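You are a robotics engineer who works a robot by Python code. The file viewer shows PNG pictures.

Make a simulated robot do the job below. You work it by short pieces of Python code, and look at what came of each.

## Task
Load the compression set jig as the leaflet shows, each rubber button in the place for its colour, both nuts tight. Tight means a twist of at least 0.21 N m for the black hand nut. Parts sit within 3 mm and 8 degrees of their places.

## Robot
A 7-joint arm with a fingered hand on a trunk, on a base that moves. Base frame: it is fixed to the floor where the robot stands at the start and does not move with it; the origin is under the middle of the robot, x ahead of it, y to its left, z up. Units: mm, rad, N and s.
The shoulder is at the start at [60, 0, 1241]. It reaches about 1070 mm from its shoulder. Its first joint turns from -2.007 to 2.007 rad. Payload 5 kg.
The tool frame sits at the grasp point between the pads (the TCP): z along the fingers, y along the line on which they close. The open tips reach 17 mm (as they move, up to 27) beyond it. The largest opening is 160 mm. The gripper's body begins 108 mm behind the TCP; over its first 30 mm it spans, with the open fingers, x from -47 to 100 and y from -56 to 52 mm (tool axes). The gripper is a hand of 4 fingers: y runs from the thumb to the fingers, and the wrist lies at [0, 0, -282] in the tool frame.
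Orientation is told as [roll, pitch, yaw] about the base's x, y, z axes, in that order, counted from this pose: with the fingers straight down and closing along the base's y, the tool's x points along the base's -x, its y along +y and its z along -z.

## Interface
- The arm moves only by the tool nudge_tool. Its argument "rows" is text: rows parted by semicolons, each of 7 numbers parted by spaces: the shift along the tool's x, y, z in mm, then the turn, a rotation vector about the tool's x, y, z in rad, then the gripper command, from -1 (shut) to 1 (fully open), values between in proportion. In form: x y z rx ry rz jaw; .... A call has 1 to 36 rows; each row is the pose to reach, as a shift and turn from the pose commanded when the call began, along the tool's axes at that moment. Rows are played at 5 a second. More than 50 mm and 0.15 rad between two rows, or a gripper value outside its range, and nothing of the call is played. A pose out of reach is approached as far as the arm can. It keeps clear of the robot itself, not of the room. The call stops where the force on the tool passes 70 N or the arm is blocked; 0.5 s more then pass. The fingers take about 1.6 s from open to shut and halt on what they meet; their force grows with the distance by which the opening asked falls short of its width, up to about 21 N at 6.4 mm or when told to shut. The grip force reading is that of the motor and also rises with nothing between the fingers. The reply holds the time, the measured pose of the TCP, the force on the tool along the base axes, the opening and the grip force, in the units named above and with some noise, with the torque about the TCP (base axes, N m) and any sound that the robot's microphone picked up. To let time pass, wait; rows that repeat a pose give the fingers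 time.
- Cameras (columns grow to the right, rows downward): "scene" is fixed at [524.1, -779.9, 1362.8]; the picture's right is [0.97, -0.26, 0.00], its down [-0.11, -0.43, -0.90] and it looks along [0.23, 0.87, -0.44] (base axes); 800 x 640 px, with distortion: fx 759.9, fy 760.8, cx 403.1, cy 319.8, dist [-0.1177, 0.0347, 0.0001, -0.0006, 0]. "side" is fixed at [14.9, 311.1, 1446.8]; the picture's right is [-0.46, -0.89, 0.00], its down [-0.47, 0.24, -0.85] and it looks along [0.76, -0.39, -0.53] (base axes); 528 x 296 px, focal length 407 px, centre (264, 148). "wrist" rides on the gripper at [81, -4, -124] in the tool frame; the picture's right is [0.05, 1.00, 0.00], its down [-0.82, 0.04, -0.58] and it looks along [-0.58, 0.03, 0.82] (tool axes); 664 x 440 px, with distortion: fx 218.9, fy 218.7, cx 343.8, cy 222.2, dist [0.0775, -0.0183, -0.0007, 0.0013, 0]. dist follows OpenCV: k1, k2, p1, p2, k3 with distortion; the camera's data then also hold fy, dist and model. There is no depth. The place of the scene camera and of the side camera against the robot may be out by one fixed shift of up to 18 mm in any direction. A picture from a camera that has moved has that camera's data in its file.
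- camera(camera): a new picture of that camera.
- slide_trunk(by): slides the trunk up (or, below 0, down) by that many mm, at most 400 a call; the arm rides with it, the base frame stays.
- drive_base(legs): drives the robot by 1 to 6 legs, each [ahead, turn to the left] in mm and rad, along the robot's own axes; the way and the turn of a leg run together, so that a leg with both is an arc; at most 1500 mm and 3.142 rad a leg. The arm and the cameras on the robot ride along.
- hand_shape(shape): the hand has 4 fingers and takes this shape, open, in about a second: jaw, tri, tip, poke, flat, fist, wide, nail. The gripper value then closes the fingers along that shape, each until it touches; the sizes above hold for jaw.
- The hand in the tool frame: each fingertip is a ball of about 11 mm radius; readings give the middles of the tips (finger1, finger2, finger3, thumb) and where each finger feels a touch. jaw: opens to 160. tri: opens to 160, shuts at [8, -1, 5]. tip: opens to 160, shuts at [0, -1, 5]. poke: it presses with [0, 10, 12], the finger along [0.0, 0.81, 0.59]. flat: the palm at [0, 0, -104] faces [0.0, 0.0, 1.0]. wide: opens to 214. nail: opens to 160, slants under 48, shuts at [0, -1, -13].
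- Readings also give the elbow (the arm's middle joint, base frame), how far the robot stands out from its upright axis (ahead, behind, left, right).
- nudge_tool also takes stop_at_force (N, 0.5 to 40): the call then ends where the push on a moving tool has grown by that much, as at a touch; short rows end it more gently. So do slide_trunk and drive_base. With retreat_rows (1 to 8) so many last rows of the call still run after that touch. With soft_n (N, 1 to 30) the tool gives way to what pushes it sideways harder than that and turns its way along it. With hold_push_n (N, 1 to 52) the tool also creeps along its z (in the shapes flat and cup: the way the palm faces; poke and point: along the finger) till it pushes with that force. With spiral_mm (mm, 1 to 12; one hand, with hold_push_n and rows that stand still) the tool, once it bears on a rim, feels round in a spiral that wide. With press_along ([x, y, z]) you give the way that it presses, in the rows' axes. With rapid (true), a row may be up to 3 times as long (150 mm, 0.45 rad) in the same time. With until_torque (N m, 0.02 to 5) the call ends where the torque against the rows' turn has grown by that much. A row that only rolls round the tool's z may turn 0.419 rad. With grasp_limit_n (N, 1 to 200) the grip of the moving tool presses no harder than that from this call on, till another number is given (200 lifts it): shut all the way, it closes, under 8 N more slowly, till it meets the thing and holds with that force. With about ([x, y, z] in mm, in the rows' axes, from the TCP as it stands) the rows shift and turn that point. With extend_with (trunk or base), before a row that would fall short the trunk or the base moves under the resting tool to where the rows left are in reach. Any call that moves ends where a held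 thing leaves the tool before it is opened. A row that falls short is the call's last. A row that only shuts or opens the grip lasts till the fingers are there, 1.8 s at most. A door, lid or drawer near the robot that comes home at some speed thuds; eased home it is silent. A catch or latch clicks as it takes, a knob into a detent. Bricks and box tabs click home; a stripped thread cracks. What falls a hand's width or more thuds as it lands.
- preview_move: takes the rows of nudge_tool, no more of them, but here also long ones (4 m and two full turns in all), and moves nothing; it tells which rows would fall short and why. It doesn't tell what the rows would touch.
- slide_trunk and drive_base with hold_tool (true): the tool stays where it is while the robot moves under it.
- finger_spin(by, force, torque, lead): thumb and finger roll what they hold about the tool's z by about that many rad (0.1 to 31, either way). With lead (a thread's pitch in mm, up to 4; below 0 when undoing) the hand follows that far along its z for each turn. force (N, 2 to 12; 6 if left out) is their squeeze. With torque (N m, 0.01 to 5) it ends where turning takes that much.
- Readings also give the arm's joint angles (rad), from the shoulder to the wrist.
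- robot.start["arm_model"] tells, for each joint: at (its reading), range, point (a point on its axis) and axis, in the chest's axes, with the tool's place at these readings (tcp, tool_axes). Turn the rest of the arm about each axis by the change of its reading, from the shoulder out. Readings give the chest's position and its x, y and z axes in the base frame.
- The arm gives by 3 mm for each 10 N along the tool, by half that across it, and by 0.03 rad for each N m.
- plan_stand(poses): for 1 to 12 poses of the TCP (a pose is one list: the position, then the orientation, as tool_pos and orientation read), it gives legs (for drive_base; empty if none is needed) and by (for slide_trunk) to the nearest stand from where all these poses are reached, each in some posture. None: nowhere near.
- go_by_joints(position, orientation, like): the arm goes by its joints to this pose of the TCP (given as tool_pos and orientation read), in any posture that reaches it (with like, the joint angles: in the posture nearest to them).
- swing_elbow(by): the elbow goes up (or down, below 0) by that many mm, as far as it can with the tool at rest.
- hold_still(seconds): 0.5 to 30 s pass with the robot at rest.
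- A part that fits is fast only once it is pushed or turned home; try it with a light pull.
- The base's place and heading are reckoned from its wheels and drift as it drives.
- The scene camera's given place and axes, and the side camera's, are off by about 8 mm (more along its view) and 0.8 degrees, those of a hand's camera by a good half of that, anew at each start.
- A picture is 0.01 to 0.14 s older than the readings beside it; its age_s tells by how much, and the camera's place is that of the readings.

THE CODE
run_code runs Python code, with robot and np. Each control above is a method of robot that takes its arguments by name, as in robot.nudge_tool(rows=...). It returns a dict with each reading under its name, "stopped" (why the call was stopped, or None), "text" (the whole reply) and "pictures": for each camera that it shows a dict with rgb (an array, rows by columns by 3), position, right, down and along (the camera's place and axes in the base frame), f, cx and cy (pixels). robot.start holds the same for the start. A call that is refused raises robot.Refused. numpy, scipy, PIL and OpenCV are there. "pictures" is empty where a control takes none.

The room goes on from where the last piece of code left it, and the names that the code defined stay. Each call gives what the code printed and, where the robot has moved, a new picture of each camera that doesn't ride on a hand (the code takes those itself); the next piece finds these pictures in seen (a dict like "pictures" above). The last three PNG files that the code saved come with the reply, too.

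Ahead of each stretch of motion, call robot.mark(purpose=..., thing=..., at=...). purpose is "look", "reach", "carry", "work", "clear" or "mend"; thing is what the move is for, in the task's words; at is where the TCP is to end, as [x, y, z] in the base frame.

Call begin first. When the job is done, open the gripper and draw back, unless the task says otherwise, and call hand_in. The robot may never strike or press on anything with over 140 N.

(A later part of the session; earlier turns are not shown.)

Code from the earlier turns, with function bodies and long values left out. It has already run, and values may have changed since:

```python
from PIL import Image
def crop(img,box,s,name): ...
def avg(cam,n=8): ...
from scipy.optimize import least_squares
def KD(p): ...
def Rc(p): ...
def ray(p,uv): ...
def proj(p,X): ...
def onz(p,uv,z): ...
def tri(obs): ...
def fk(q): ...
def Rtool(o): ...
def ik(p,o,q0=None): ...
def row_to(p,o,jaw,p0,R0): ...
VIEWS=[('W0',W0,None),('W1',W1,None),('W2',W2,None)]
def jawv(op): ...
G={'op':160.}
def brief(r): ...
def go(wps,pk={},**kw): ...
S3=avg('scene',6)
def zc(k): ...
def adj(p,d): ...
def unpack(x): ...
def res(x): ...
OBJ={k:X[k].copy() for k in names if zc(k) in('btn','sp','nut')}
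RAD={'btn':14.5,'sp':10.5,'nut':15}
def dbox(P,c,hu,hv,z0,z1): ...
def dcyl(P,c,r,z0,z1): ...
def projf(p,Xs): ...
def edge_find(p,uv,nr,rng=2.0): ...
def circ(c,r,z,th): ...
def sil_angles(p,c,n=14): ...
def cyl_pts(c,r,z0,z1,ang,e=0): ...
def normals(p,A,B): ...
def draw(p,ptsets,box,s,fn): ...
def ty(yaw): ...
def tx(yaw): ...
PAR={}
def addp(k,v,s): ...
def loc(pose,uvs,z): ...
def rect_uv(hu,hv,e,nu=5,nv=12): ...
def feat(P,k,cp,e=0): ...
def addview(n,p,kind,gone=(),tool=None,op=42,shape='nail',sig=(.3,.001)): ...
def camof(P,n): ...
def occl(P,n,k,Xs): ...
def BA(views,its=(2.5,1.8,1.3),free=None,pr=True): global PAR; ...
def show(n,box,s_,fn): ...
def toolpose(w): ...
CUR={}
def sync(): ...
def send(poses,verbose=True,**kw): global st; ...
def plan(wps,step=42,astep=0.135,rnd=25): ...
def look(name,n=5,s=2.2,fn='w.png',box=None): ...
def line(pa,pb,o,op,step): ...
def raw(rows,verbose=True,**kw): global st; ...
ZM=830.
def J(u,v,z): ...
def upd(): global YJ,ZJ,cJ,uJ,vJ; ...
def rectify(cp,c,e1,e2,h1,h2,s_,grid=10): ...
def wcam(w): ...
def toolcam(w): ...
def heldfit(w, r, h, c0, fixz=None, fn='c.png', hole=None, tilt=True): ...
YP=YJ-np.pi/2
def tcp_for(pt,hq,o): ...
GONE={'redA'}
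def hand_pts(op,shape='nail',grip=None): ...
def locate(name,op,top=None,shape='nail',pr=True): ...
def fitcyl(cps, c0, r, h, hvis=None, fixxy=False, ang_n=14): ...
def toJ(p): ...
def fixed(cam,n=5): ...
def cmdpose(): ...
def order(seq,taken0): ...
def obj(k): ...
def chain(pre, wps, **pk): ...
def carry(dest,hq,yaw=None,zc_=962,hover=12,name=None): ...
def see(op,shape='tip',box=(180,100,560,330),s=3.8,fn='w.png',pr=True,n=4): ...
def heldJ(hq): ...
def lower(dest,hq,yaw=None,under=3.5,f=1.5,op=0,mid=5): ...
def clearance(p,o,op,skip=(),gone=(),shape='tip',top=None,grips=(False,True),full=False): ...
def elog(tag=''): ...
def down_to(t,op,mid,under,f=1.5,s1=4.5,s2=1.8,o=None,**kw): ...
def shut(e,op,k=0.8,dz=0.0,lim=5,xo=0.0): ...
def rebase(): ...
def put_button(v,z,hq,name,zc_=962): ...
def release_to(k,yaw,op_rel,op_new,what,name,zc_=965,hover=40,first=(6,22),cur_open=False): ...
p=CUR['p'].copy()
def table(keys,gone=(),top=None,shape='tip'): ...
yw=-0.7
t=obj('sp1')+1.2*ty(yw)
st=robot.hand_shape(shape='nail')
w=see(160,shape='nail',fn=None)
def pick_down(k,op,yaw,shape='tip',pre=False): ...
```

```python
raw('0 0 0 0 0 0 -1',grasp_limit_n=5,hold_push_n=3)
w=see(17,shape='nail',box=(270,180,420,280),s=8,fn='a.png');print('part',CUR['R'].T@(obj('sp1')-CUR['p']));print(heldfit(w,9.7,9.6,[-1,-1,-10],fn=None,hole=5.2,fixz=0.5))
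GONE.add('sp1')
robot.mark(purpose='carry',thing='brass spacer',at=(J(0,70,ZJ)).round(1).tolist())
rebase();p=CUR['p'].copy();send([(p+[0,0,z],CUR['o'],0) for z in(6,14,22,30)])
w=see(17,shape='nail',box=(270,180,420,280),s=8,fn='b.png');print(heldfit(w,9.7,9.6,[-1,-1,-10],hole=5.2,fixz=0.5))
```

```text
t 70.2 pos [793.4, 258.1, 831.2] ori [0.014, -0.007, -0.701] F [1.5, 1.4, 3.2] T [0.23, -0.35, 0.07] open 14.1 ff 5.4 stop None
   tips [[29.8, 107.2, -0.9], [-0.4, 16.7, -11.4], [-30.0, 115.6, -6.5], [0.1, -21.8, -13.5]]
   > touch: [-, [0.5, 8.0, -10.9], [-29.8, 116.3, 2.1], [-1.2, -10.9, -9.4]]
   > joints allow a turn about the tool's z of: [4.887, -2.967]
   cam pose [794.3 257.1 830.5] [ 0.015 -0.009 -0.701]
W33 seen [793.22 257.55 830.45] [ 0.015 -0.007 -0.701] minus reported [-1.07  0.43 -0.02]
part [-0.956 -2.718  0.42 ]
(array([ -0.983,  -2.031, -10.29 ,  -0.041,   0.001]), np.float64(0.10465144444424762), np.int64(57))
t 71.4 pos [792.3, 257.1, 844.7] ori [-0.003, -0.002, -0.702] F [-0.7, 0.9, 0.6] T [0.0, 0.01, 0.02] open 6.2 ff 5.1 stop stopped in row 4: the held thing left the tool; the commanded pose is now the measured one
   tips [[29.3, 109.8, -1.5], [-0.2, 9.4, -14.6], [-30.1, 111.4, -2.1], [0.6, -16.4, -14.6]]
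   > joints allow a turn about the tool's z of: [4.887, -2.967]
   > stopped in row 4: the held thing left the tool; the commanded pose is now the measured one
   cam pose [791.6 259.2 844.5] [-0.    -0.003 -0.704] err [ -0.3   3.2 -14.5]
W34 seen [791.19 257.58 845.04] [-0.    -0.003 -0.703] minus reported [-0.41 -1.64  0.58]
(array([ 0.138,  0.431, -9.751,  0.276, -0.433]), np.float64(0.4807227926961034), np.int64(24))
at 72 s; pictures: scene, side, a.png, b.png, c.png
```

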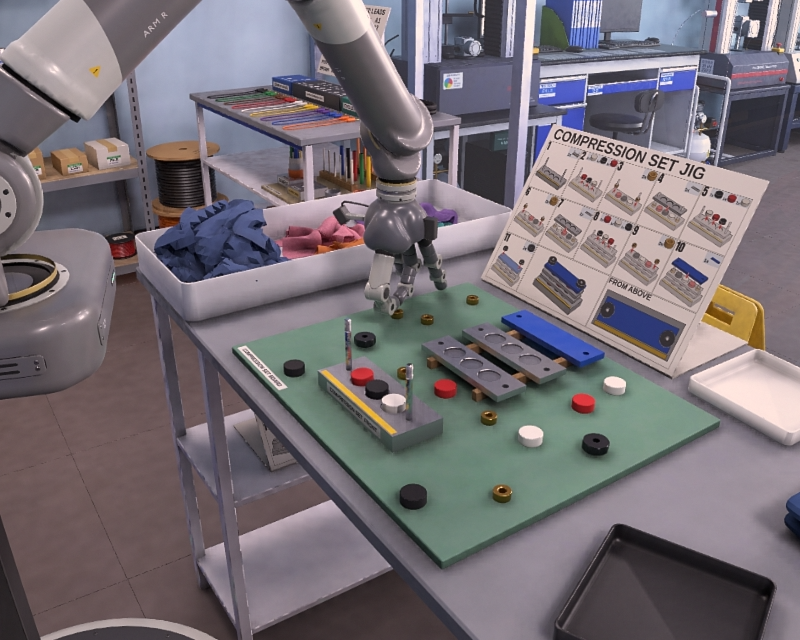

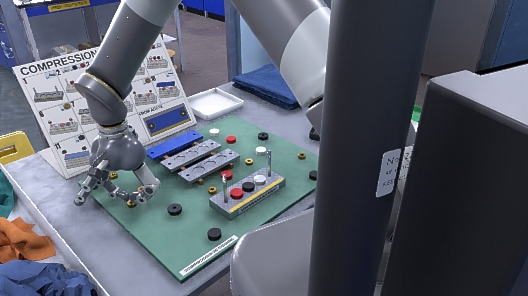

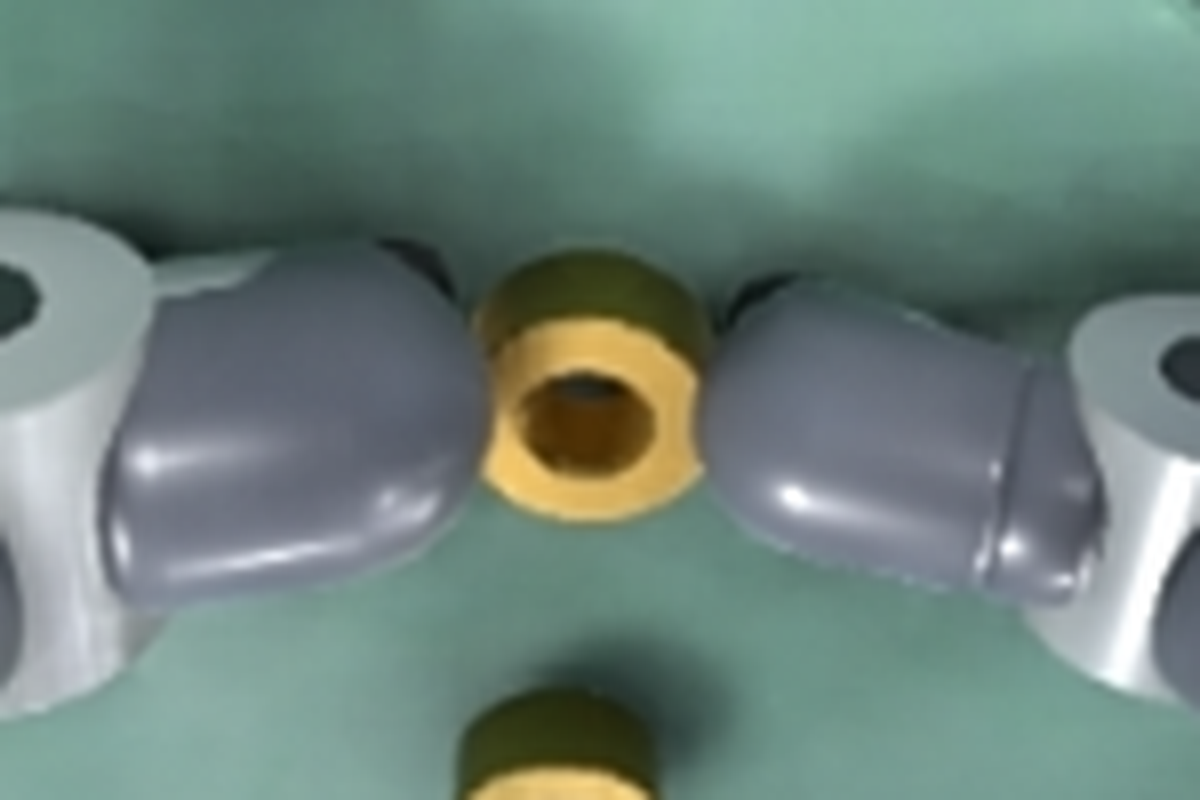

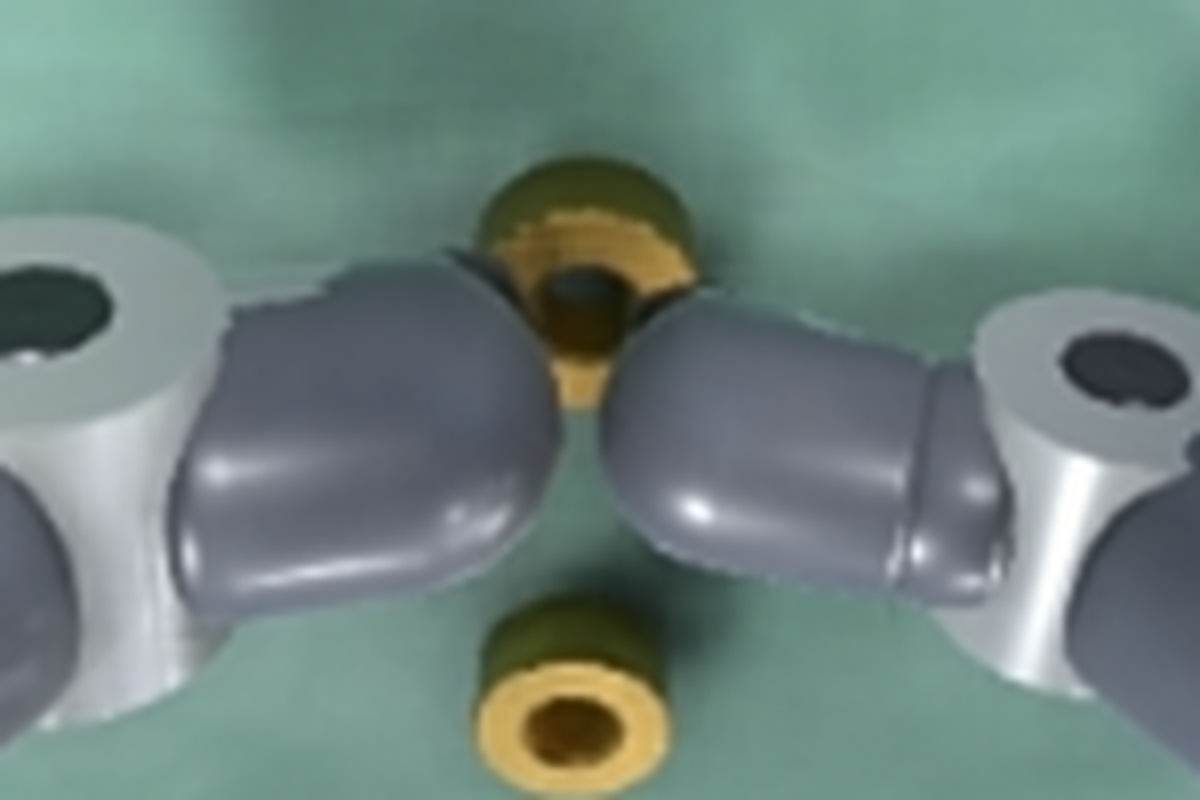

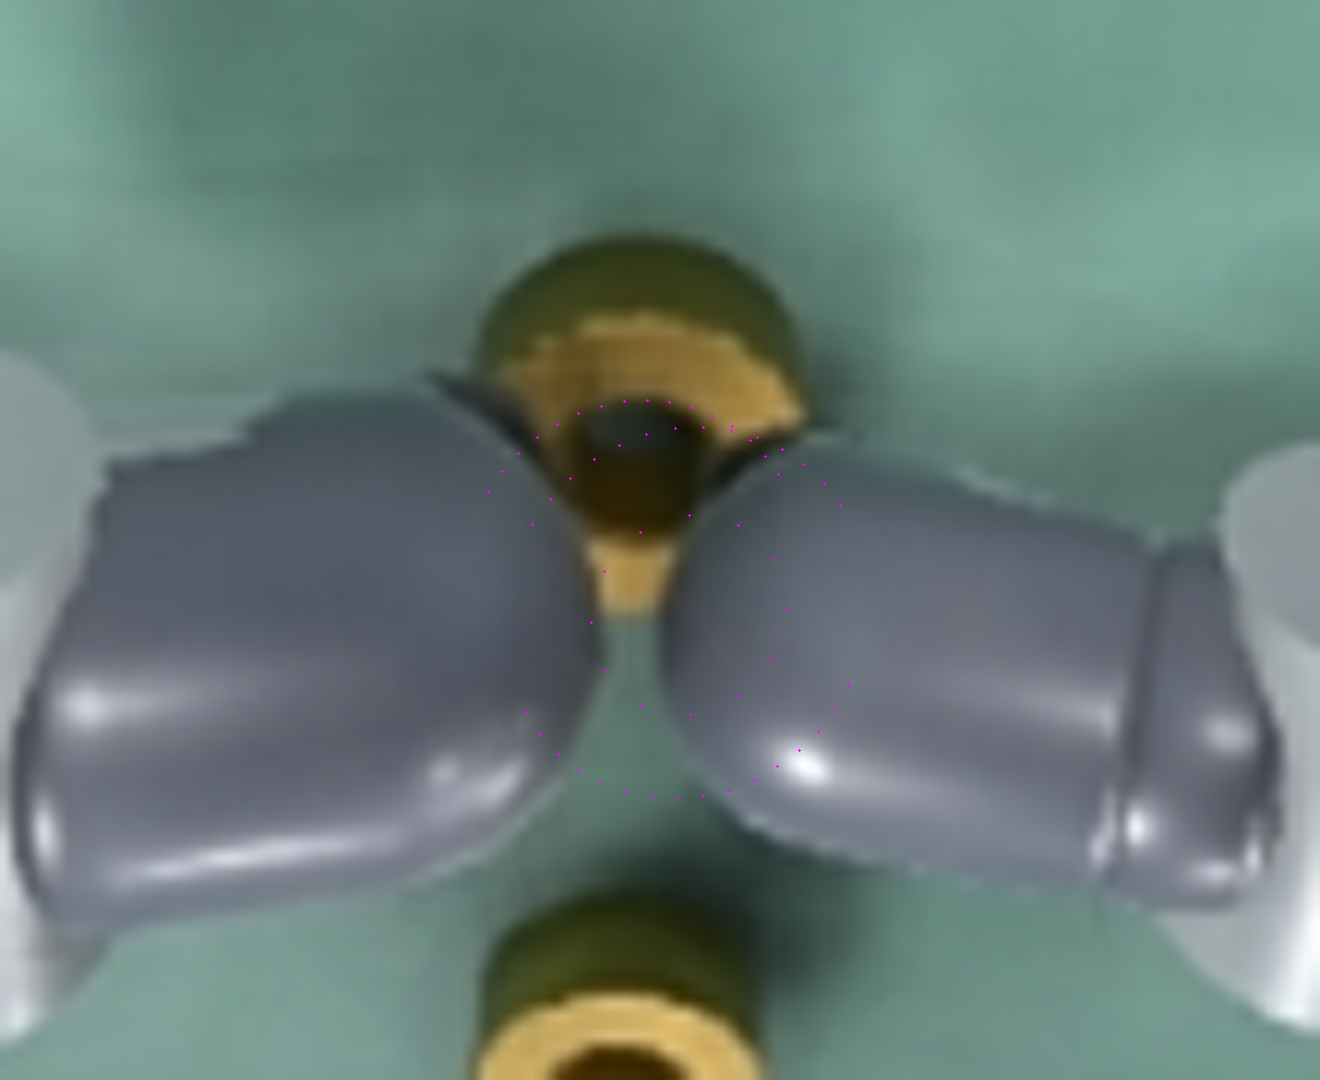

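```python
GONE.discard('sp1')
VD={n:(w,t) for n,w,t in VIEWS}
def sph(cp,c,r,th):
    d=c-cp['position'];L=np.linalg.norm(d);d=d/L;e1=cp['right']-d*(cp['right']@d);e1/=np.linalg.norm(e1);e2=np.cross(d,e1)
    return c-d*r*r/L+r*np.sqrt(1-r*r/L/L)*(np.cos(th)[:,None]*e1+np.sin(th)[:,None]*e2)
def ballfit(w,c0,side,r0=11):
    cp=toolcam(w);th=(np.pi if side>0 else 0)+side*-1*np.linspace(-0.6,1.3,24);q=np.array([c0[0]+1,c0[1],r0])
    for rng in(3,2,1.3):
        f=lambda q,e=0: sph(cp,np.array([q[0],q[1],c0[2]]),q[2],th+e)
        uv,nr=normals(cp,f(q),f(q,0.01));off,ok=edge_find(w,uv,nr,rng);tg=uv+off[:,None]*nr
        so=least_squares(lambda q:((projf(cp,f(q))-tg)*nr).sum(1)[ok],q,loss='soft_l1',f_scale=.2);q=so.x
    return q,sph(cp,np.array([q[0],q[1],c0[2]]),q[2],np.linspace(0,6.28,40)),np.std(so.fun)
ims=[]
for n,f2,th_ in(('W32',[0.7,26.3,-10.8],[0.3,-28.8,-14.0]),('W6',[-0.1,30.7,-12.2],[0.3,-33.8,-13.9]),('W28',[0.2,25.8,5.7],[-0.4,-28.0,4.0])):
    w=VD[n][0];a=ballfit(w,f2,1);b=ballfit(w,th_,-1);print(n,a[0],a[2],b[0],b[2]);ims.append(draw(toolcam(w),[a[1],b[1]],(270,190,430,260),8,None))
Image.fromarray(np.vstack(ims)).save('a.png')
S=avg('scene',8);crop(S['rgb'],(355,270,445,330),14,'b.png')
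crop(S3['rgb'],(300,255,420,310),12,'c.png')
```

```text
W32 [ 0.925 26.111 10.832] 0.17491520766601917 [ -3.011 -23.419   4.792] 0.18334011351497206
W6 [ 1.968 29.891  9.436] 0.16565838795638338 [ -2.865 -29.846   5.625] 0.17274496282878962
W28 [ 2.229 26.228 11.227] 0.15800488706227955 [  1.861 -30.393  14.455] 0.37097622957031945
at 72 s; pictures: a.png, b.png, c.png
```

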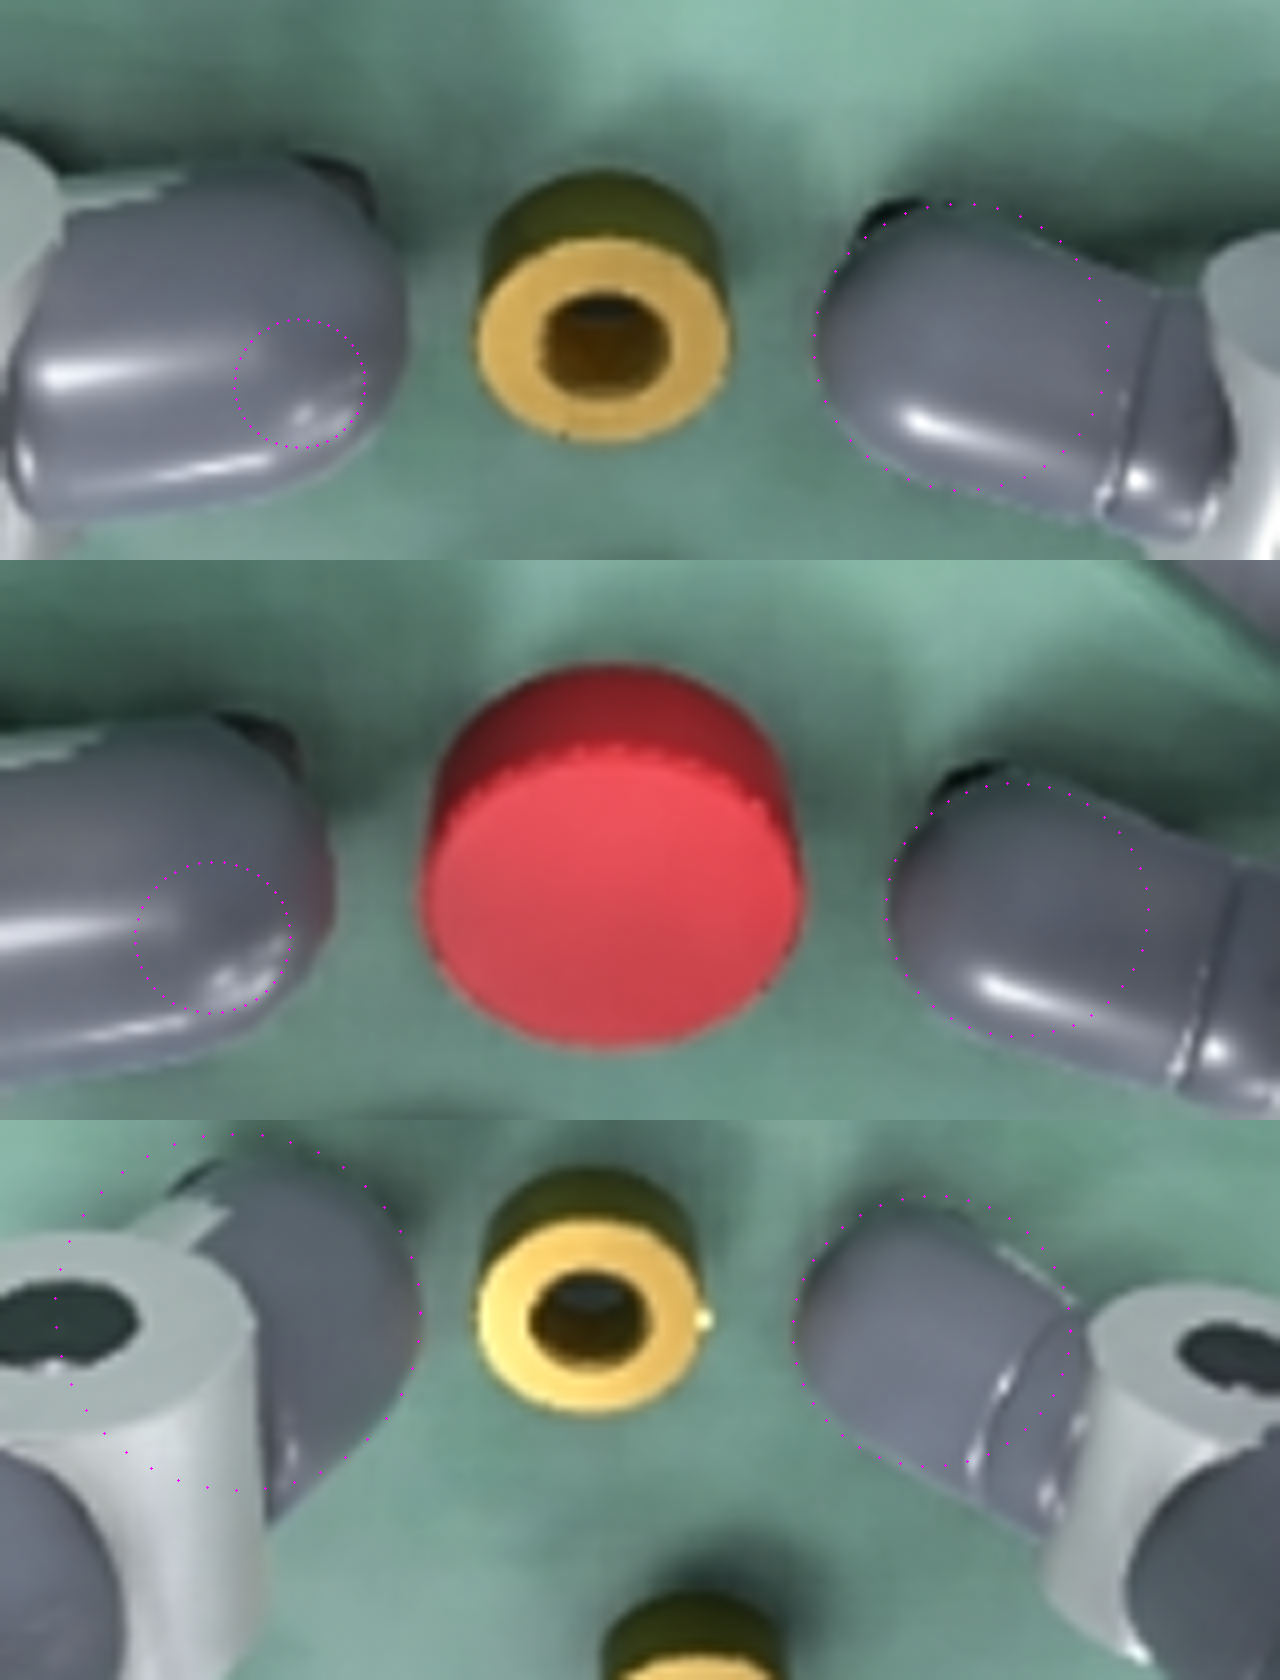

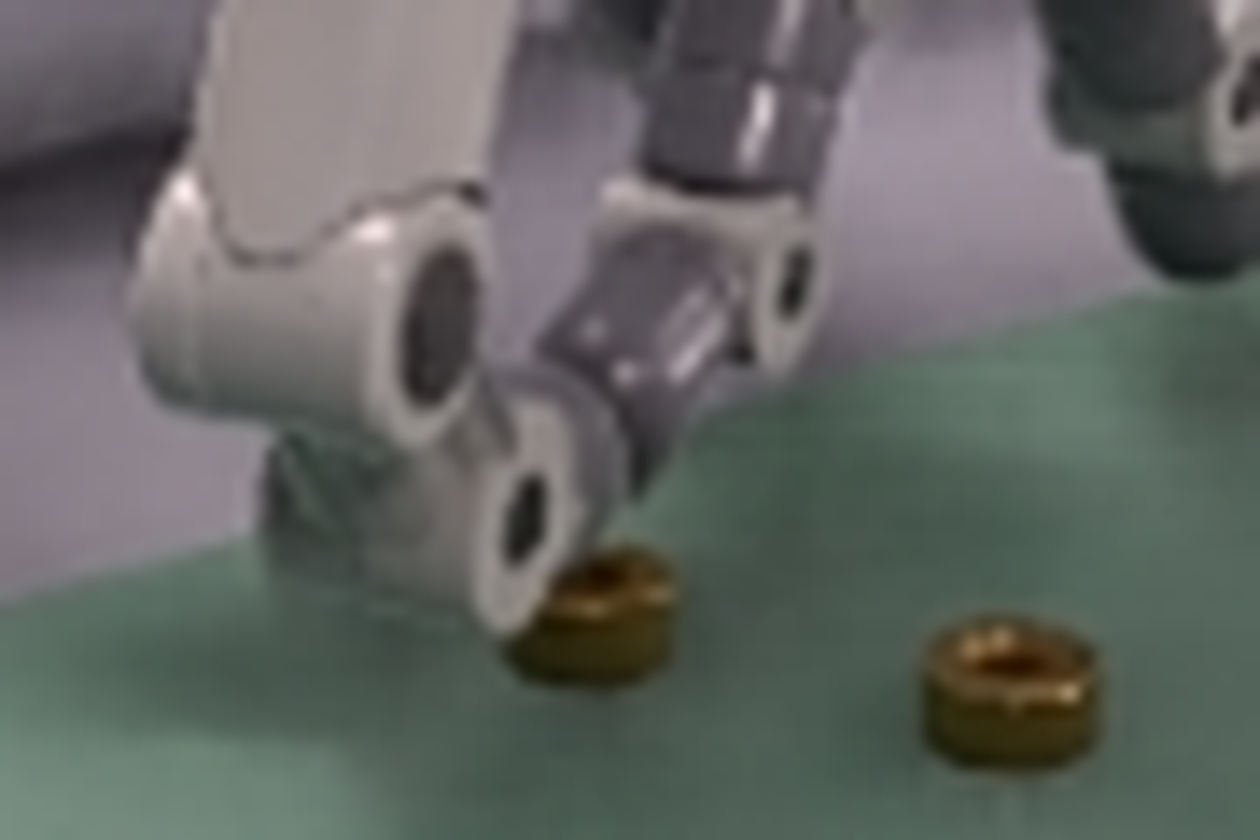

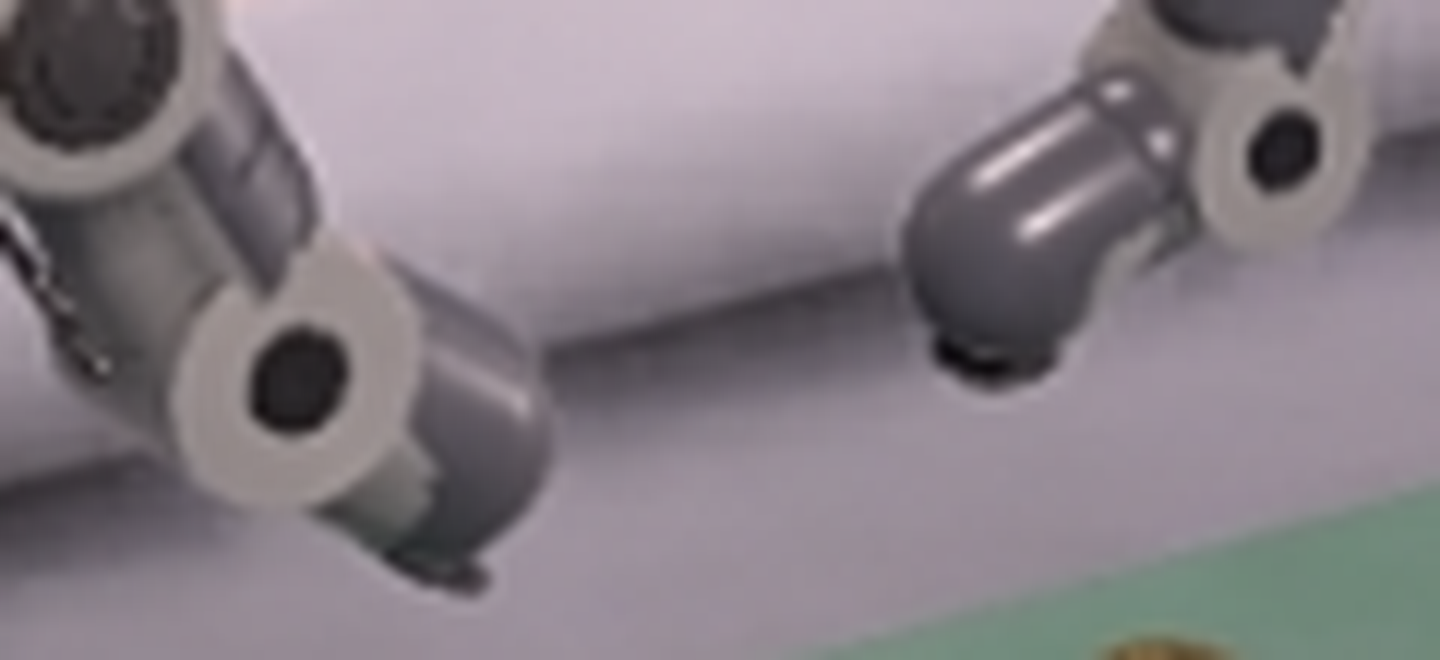

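```python
robot.mark(purpose='mend',thing='brass spacer',at=(obj('sp1')+[0,0,4.5]).round(1).tolist())
BIAS=np.array([-1.2,-0.3,-1.6])
rebase();o=np.array([0,0,yw]);t=obj('sp1')-Rtool(o)@[1.3,-1.8,4.5]
send([(CUR['p'],CUR['o'],30)]+line(CUR['p'],t,o,30,3.5))
w=see(30,shape='nail',box=(270,180,420,280),s=8,fn='a.png');print('part',CUR['R'].T@(obj('sp1')-CUR['p']));print(heldfit(w,9.7,9.6,[1.3,-1.8,CUR['p'][2]-ZM-9.6],fn=None,hole=5.2,fixz=0.3,tilt=False));elog()
```

```text
t 73.5 pos [796.6, 256.1, 836.0] ori [-0.003, -0.004, -0.702] F [-0.9, 0.1, -0.5] T [0.03, 0.03, 0.01] open 27.6 ff 0.1 stop None
   tips [[29.5, 123.9, -14.9], [-0.1, 24.7, -12.0], [-30.2, 125.4, -15.1], [0.4, -26.8, -13.9]]
   > joints allow a turn about the tool's z of: [4.887, -2.967]
   cam pose [796.8 256.4 834.8] [-0.002 -0.004 -0.704] err [2.4 1.  0.3]
W35 seen [795.72 255.45 834.65] [-0.001 -0.002 -0.703] minus reported [-1.06 -0.95 -0.18]
part [ 2.316 -2.725  4.65 ]
(array([ 3.6  , -3.423, -5.801, -0.   , -0.   ]), np.float64(0.12168182020032454), np.int64(58))
 cmd [795.8 255.8 835.9] seen-cmd [-0.11 -0.38 -1.2 ] [-0.001 -0.001 -0.   ] tool_pos-cmd [0.8 0.3 0.1]
at 74 s; pictures: scene, side, a.png
```

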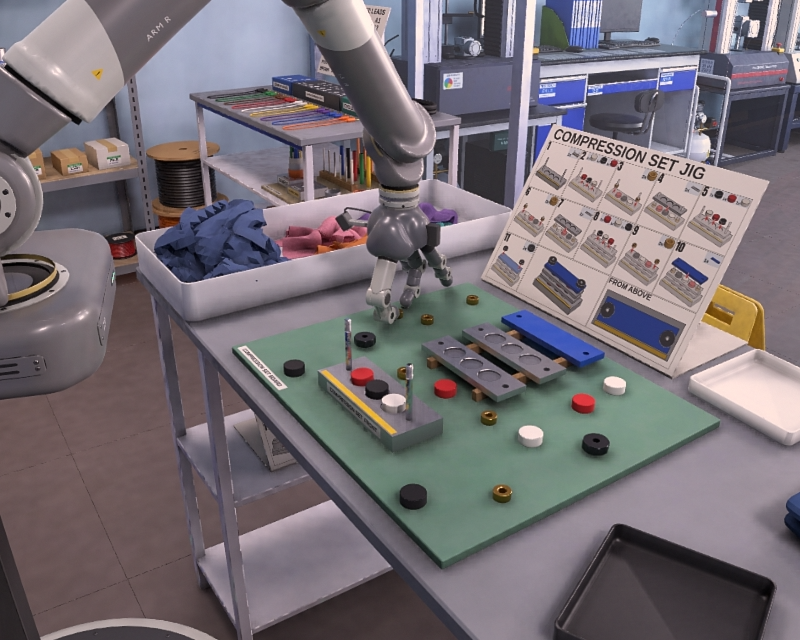

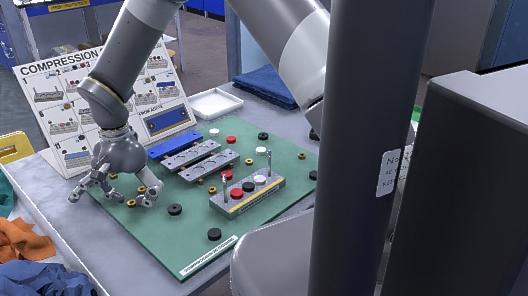

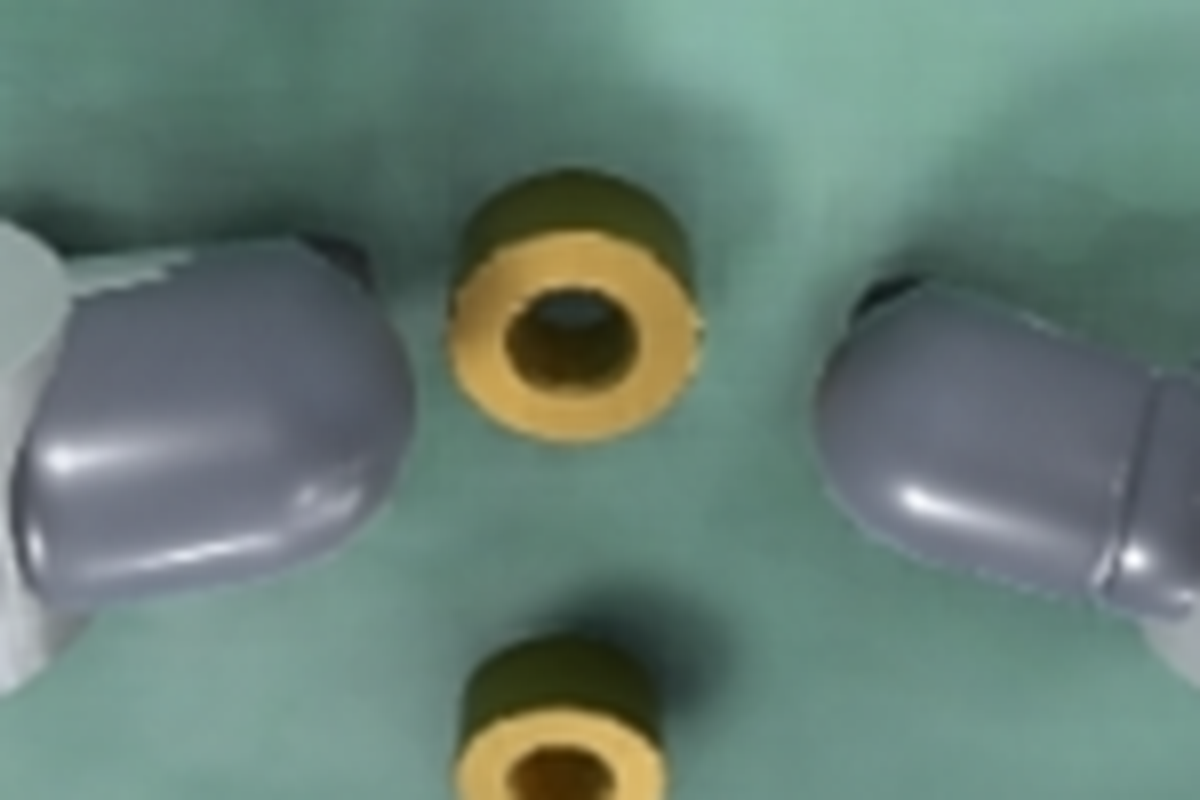

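```python
s_='1.5 -1.5 0 0 0 0 '
raw(s_+'%.4f;'%jawv(30)+s_+'-1',grasp_limit_n=5)
w=see(14,shape='nail',box=(290,190,400,265),s=12,fn='a.png');print(heldfit(w,9.8,9.6,[1.3,-1.8,CUR['p'][2]-ZM-9.6],fn=None,hole=5.2,fixz=0.3,tilt=True))
```

```text
t 75.4 pos [793.5, 254.9, 836.4] ori [-0.003, -0.004, -0.702] F [-1.4, -1.5, 1.8] T [-0.05, -0.01, 0.01] open 10.4 ff 4.7 stop None
   tips [[30.2, 112.9, -5.9], [0.1, 12.0, -12.2], [-30.0, 112.2, -5.3], [-0.2, -22.0, -14.1]]
   > touch: [-, [0.8, 6.2, -4.4], [-29.6, 112.7, 4.6], [-0.5, -12.7, -3.8]]
   > joints allow a turn about the tool's z of: [4.887, -2.967]
   cam pose [794.4 254.6 835. ] [-0.001 -0.003 -0.705]
W36 seen [793.87 254.4  835.56] [-0.001 -0.003 -0.703] minus reported [-0.58 -0.21  0.55]
(array([ 2.531, -3.914, -4.08 ,  0.004, -0.011]), np.float64(0.1666827946995503), np.int64(56))
at 75 s; pictures: scene, side, a.png
```

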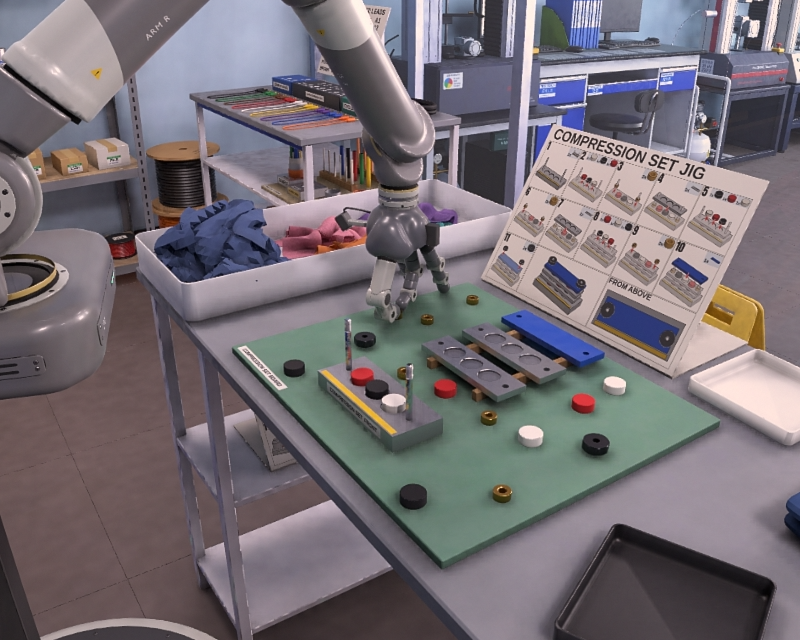

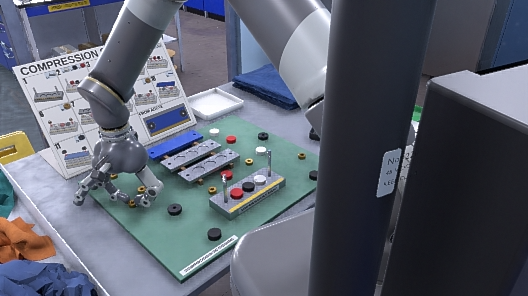

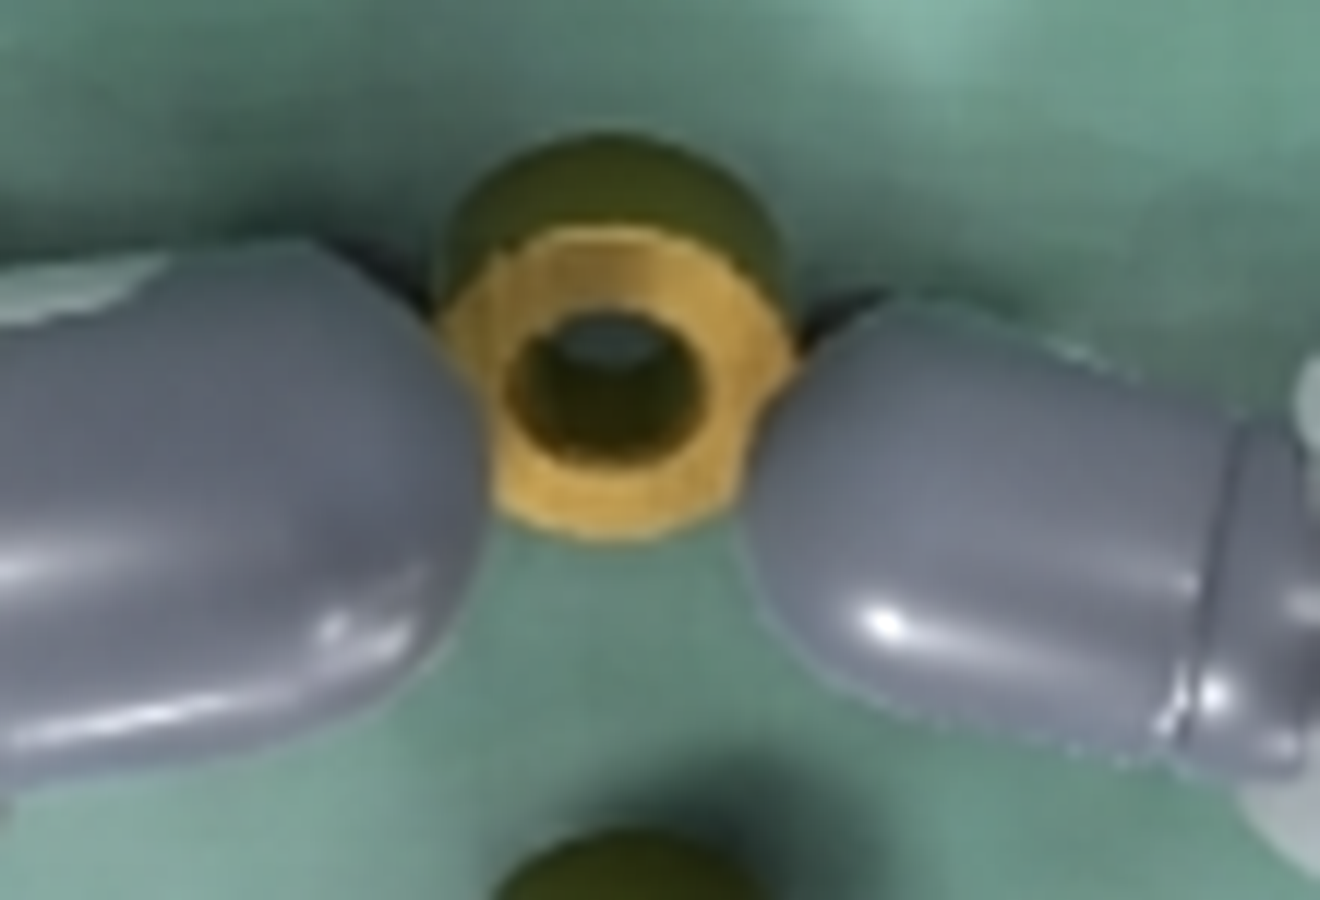

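```python
GONE.add('sp1')
robot.mark(purpose='carry',thing='brass spacer',at=(J(0,70,ZJ)+[0,0,5]).round(1).tolist())
raw(';'.join('0 0 %.1f 0 0 0 -1'%-z for z in(0.7,1.4,2.2,3.2,4.5,6.5,10,15,22)))
w=see(14,shape='nail',box=(290,190,400,265),s=12,fn='a.png');print(heldfit(w,9.8,9.6,[2.5,-3.9,-4],fn='c.png',hole=5.2,fixz=1,tilt=True))
S=avg('scene',8);crop(S['rgb'],(355,270,445,330),14,'b.png')
```

```text
t 77.6 pos [792.8, 255.1, 857.4] ori [-0.001, -0.004, -0.702] F [-0.1, -0.5, 0.3] T [0.0, 0.0, 0.01] open 9.9 ff 5.3 stop None
   tips [[30.2, 99.5, 1.8], [0.1, 12.0, -12.2], [-30.3, 101.2, 1.9], [0.0, -22.6, -12.7]]
   > touch: [-, [1.3, 6.5, -3.2], -, [0.9, -13.0, -1.3]]
   > joints allow a turn about the tool's z of: [4.887, -2.967]
   cam pose [793.6 254.1 856.1] [ 0.    -0.003 -0.703]
W37 seen [792.61 254.98 856.8 ] [ 0.001 -0.003 -0.703] minus reported [-0.95  0.84  0.66]
(array([ 2.566, -3.866, -3.404, -0.051, -0.024]), np.float64(0.13578009901430838), np.int64(53))
at 78 s; pictures: scene, side, a.png, c.png, b.png
```

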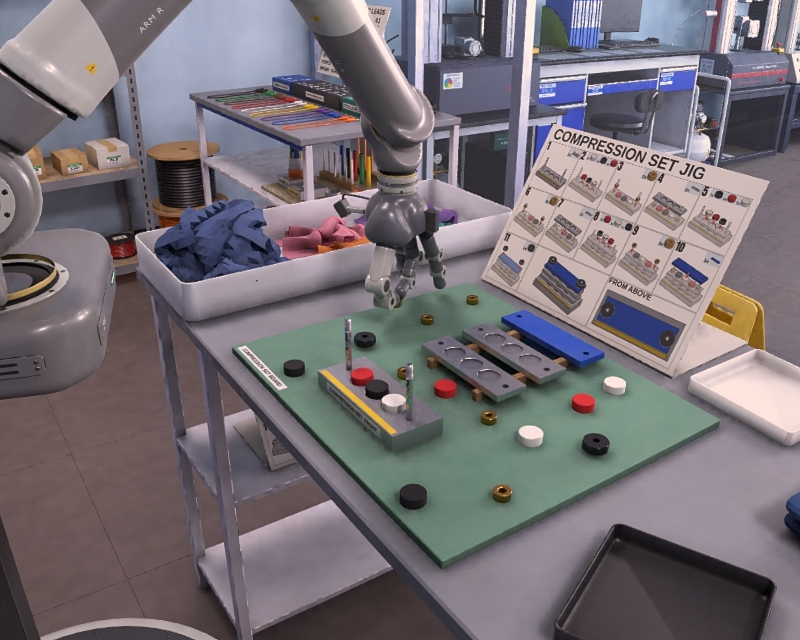

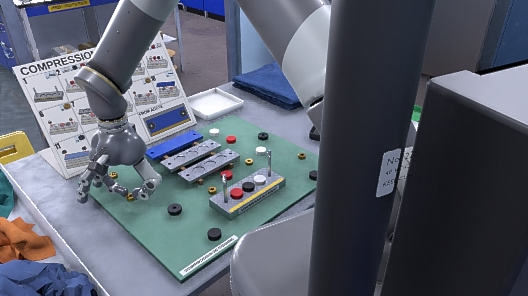

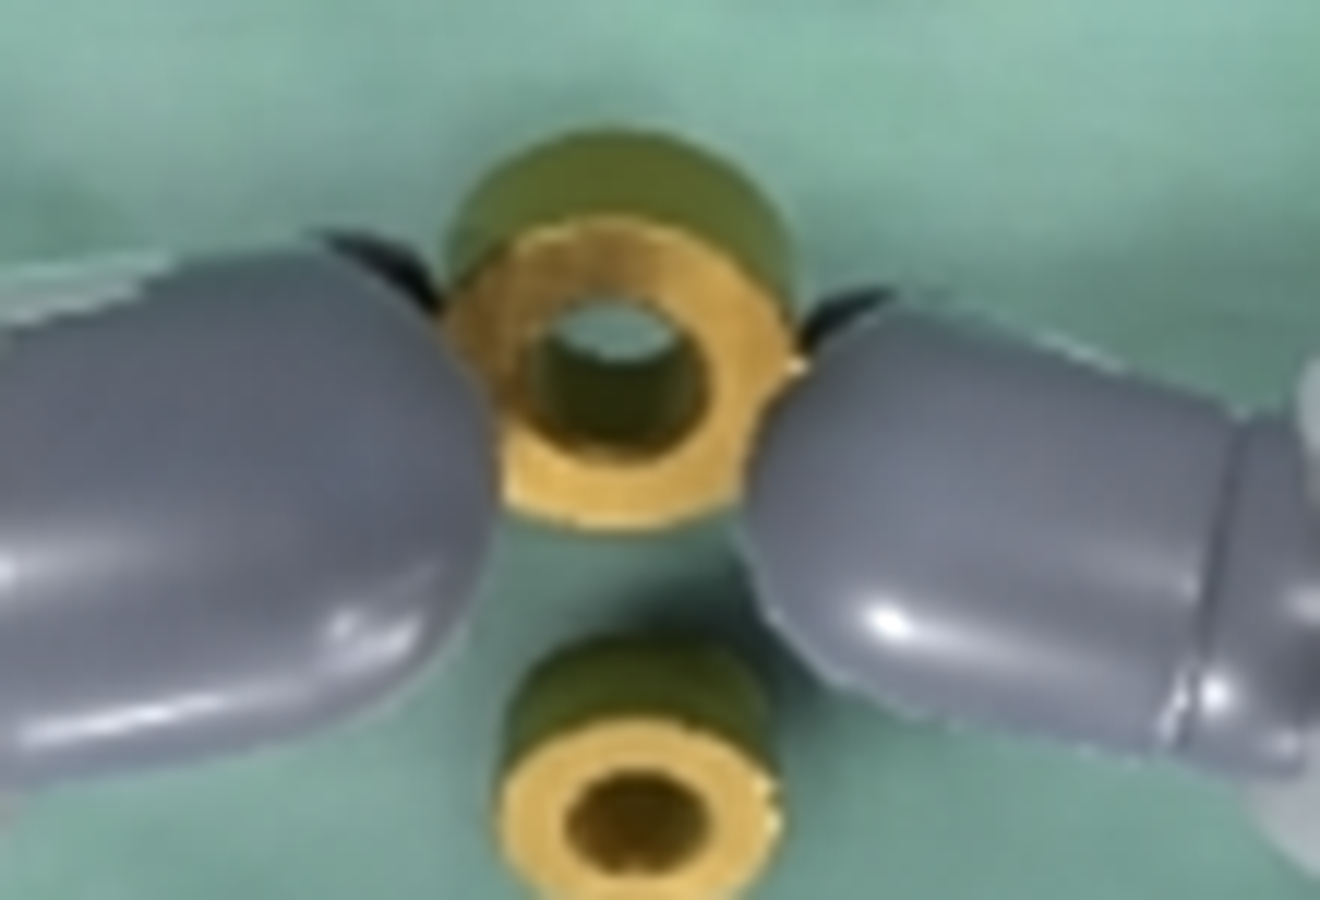

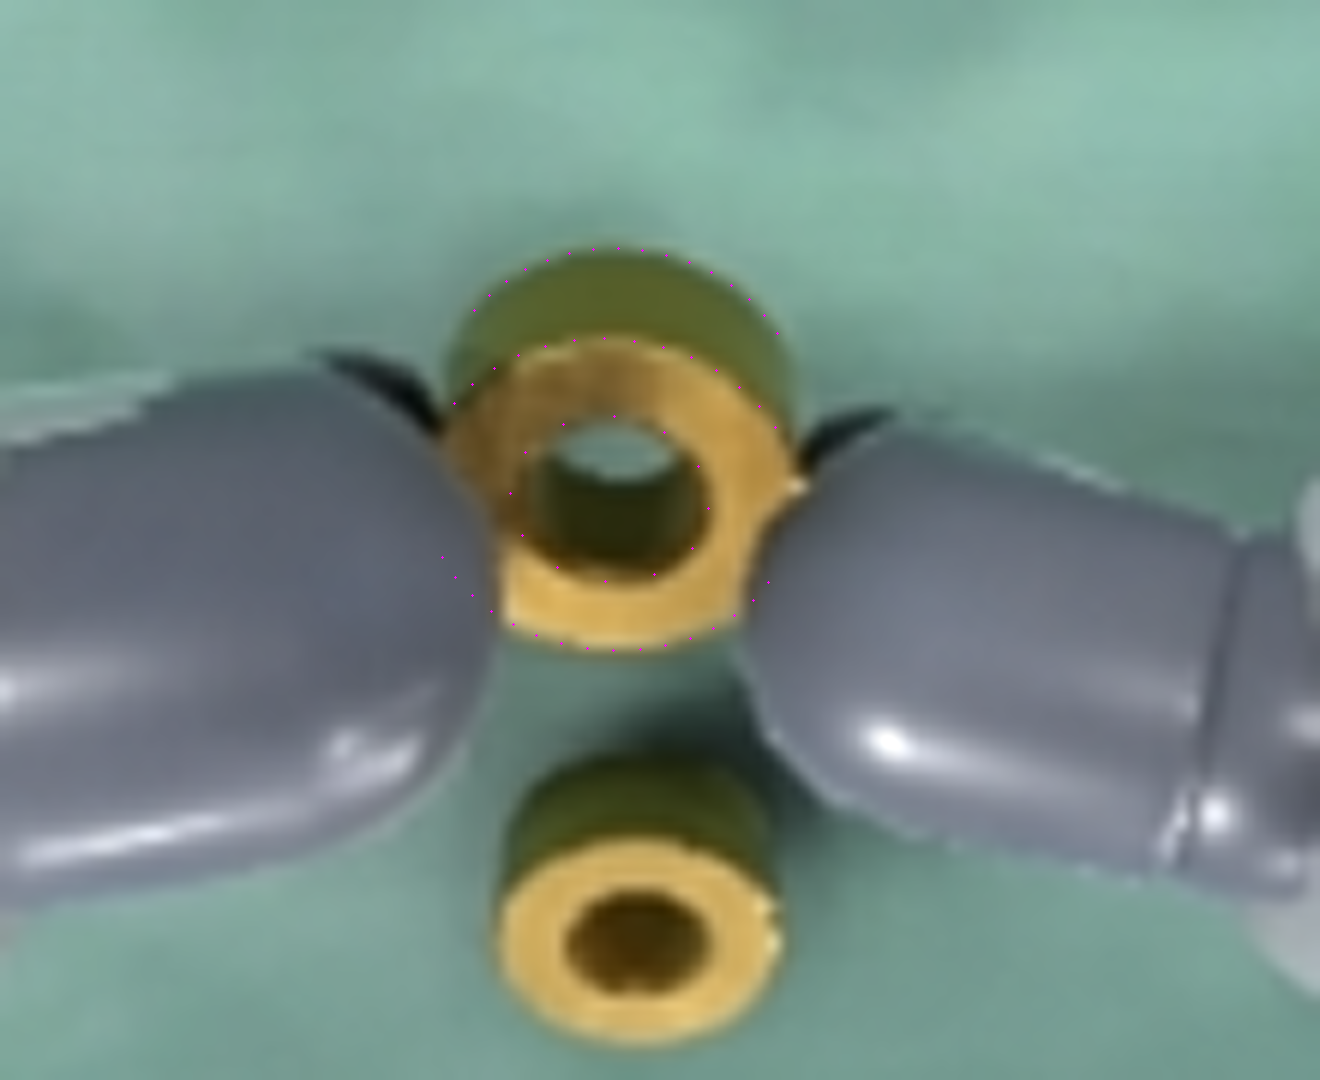

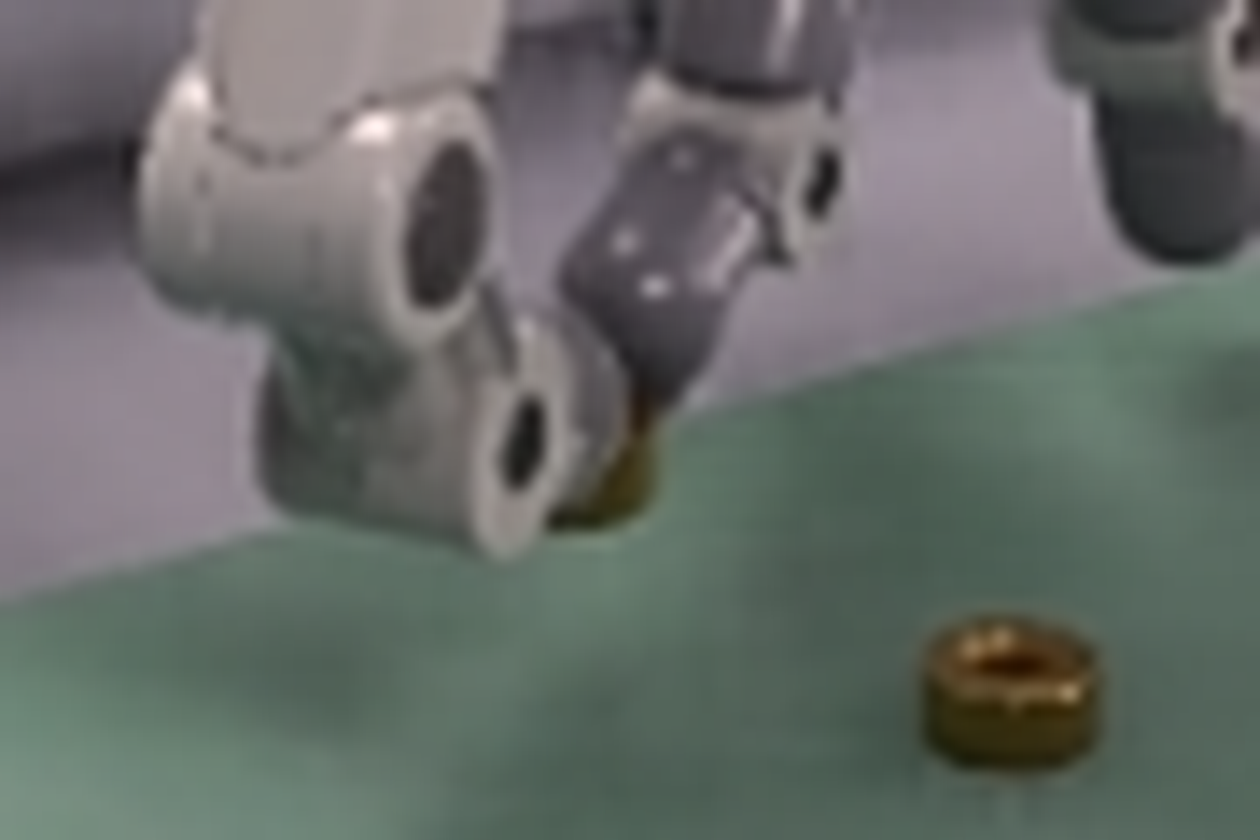

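```python
BIAS=np.array([-0.6,-0.5,-1.3]);ZS=928.
hq=np.array([2.35,-3.5,6.2])
def to_stud(sg,hq,o=None,zc_=950,hover=7,op=0):
    o=np.array([0,0,YP]) if o is None else o
    rebase();t=tcp_for(J(0,70*sg,ZS+hover),hq,o);p=CUR['p'].copy();dirv=np.r_[(t-p)[:2],0];L=np.linalg.norm(dirv);dirv/=L
    zc_=max(zc_,t[2]+8)
    rows=plan([(np.r_[(p+dirv*min(30,L/4))[:2],zc_],CUR['o']+(o-CUR['o'])*0.25,op),(np.r_[t[:2],zc_],o,op),(t+[0,0,3],o,op)],rnd=25,step=36)
    rows+=[(t+[0,0,1.5],o,op),(t+[0,0,.5],o,op),(t,o,op)]
    return send(rows)
to_stud(1,hq)
w=see(12,shape='nail',box=(270,150,420,270),s=8,fn='a.png');q=heldfit(w,9.8,9.6,[2.5,-3.9,-3.4],fn=None,hole=5.2,fixz=1,tilt=True);print(q);print(heldJ(hq));elog()
def studview(sg,zc,fn='b.png',h=22):
    ims=[];c=J(0,70*sg,zc)
    for cp in(fixed('scene',8),fixed('side',8)):
        d=c-cp['position'];e1=np.array([d[1],-d[0],0]);e1/=np.linalg.norm(e1);ims.append(rectify(cp,c,e1,np.array([0,0,-1.]),25,h,14,grid=5))
    Image.fromarray(np.hstack(ims)).save(fn)
studview(1,930)
```

```text
t 80.4 pos [680.2, 68.4, 943.9] ori [-0.006, -0.002, -1.25] F [1.2, -0.4, 0.1] T [-0.05, -0.03, 0.01] open 8.6 ff 4.8 stop None
   tips [[30.2, 99.5, 1.8], [0.4, 13.9, -10.2], [-30.3, 101.2, 1.9], [0.3, -21.1, -13.9]]
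   > touch: [-, [0.7, 6.8, -1.6], -, [1.2, -11.9, -2.9]]
   > joints allow a turn about the tool's z of: [5.411, -3.316]
   cam pose [680.8  68.5 941.5] [-0.007 -0.002 -1.251] err [0.  2.1 0.3]
W38 seen [679.33  67.33 942.67] [-0.005 -0.002 -1.251] minus reported [-1.5  -1.19  1.2 ]
(array([ 2.632, -2.672, -3.387,  0.051,  0.027]), np.float64(0.17842328297984883), np.int64(53))
[-1.114 71.323 81.404]
 cmd [680.8  66.9 943. ] seen-cmd [-1.45  0.41 -0.31] [-0.003  0.003 -0.001] tool_pos-cmd [-0.6  1.5  0.9]
at 80 s; pictures: scene, side, a.png, b.png
```

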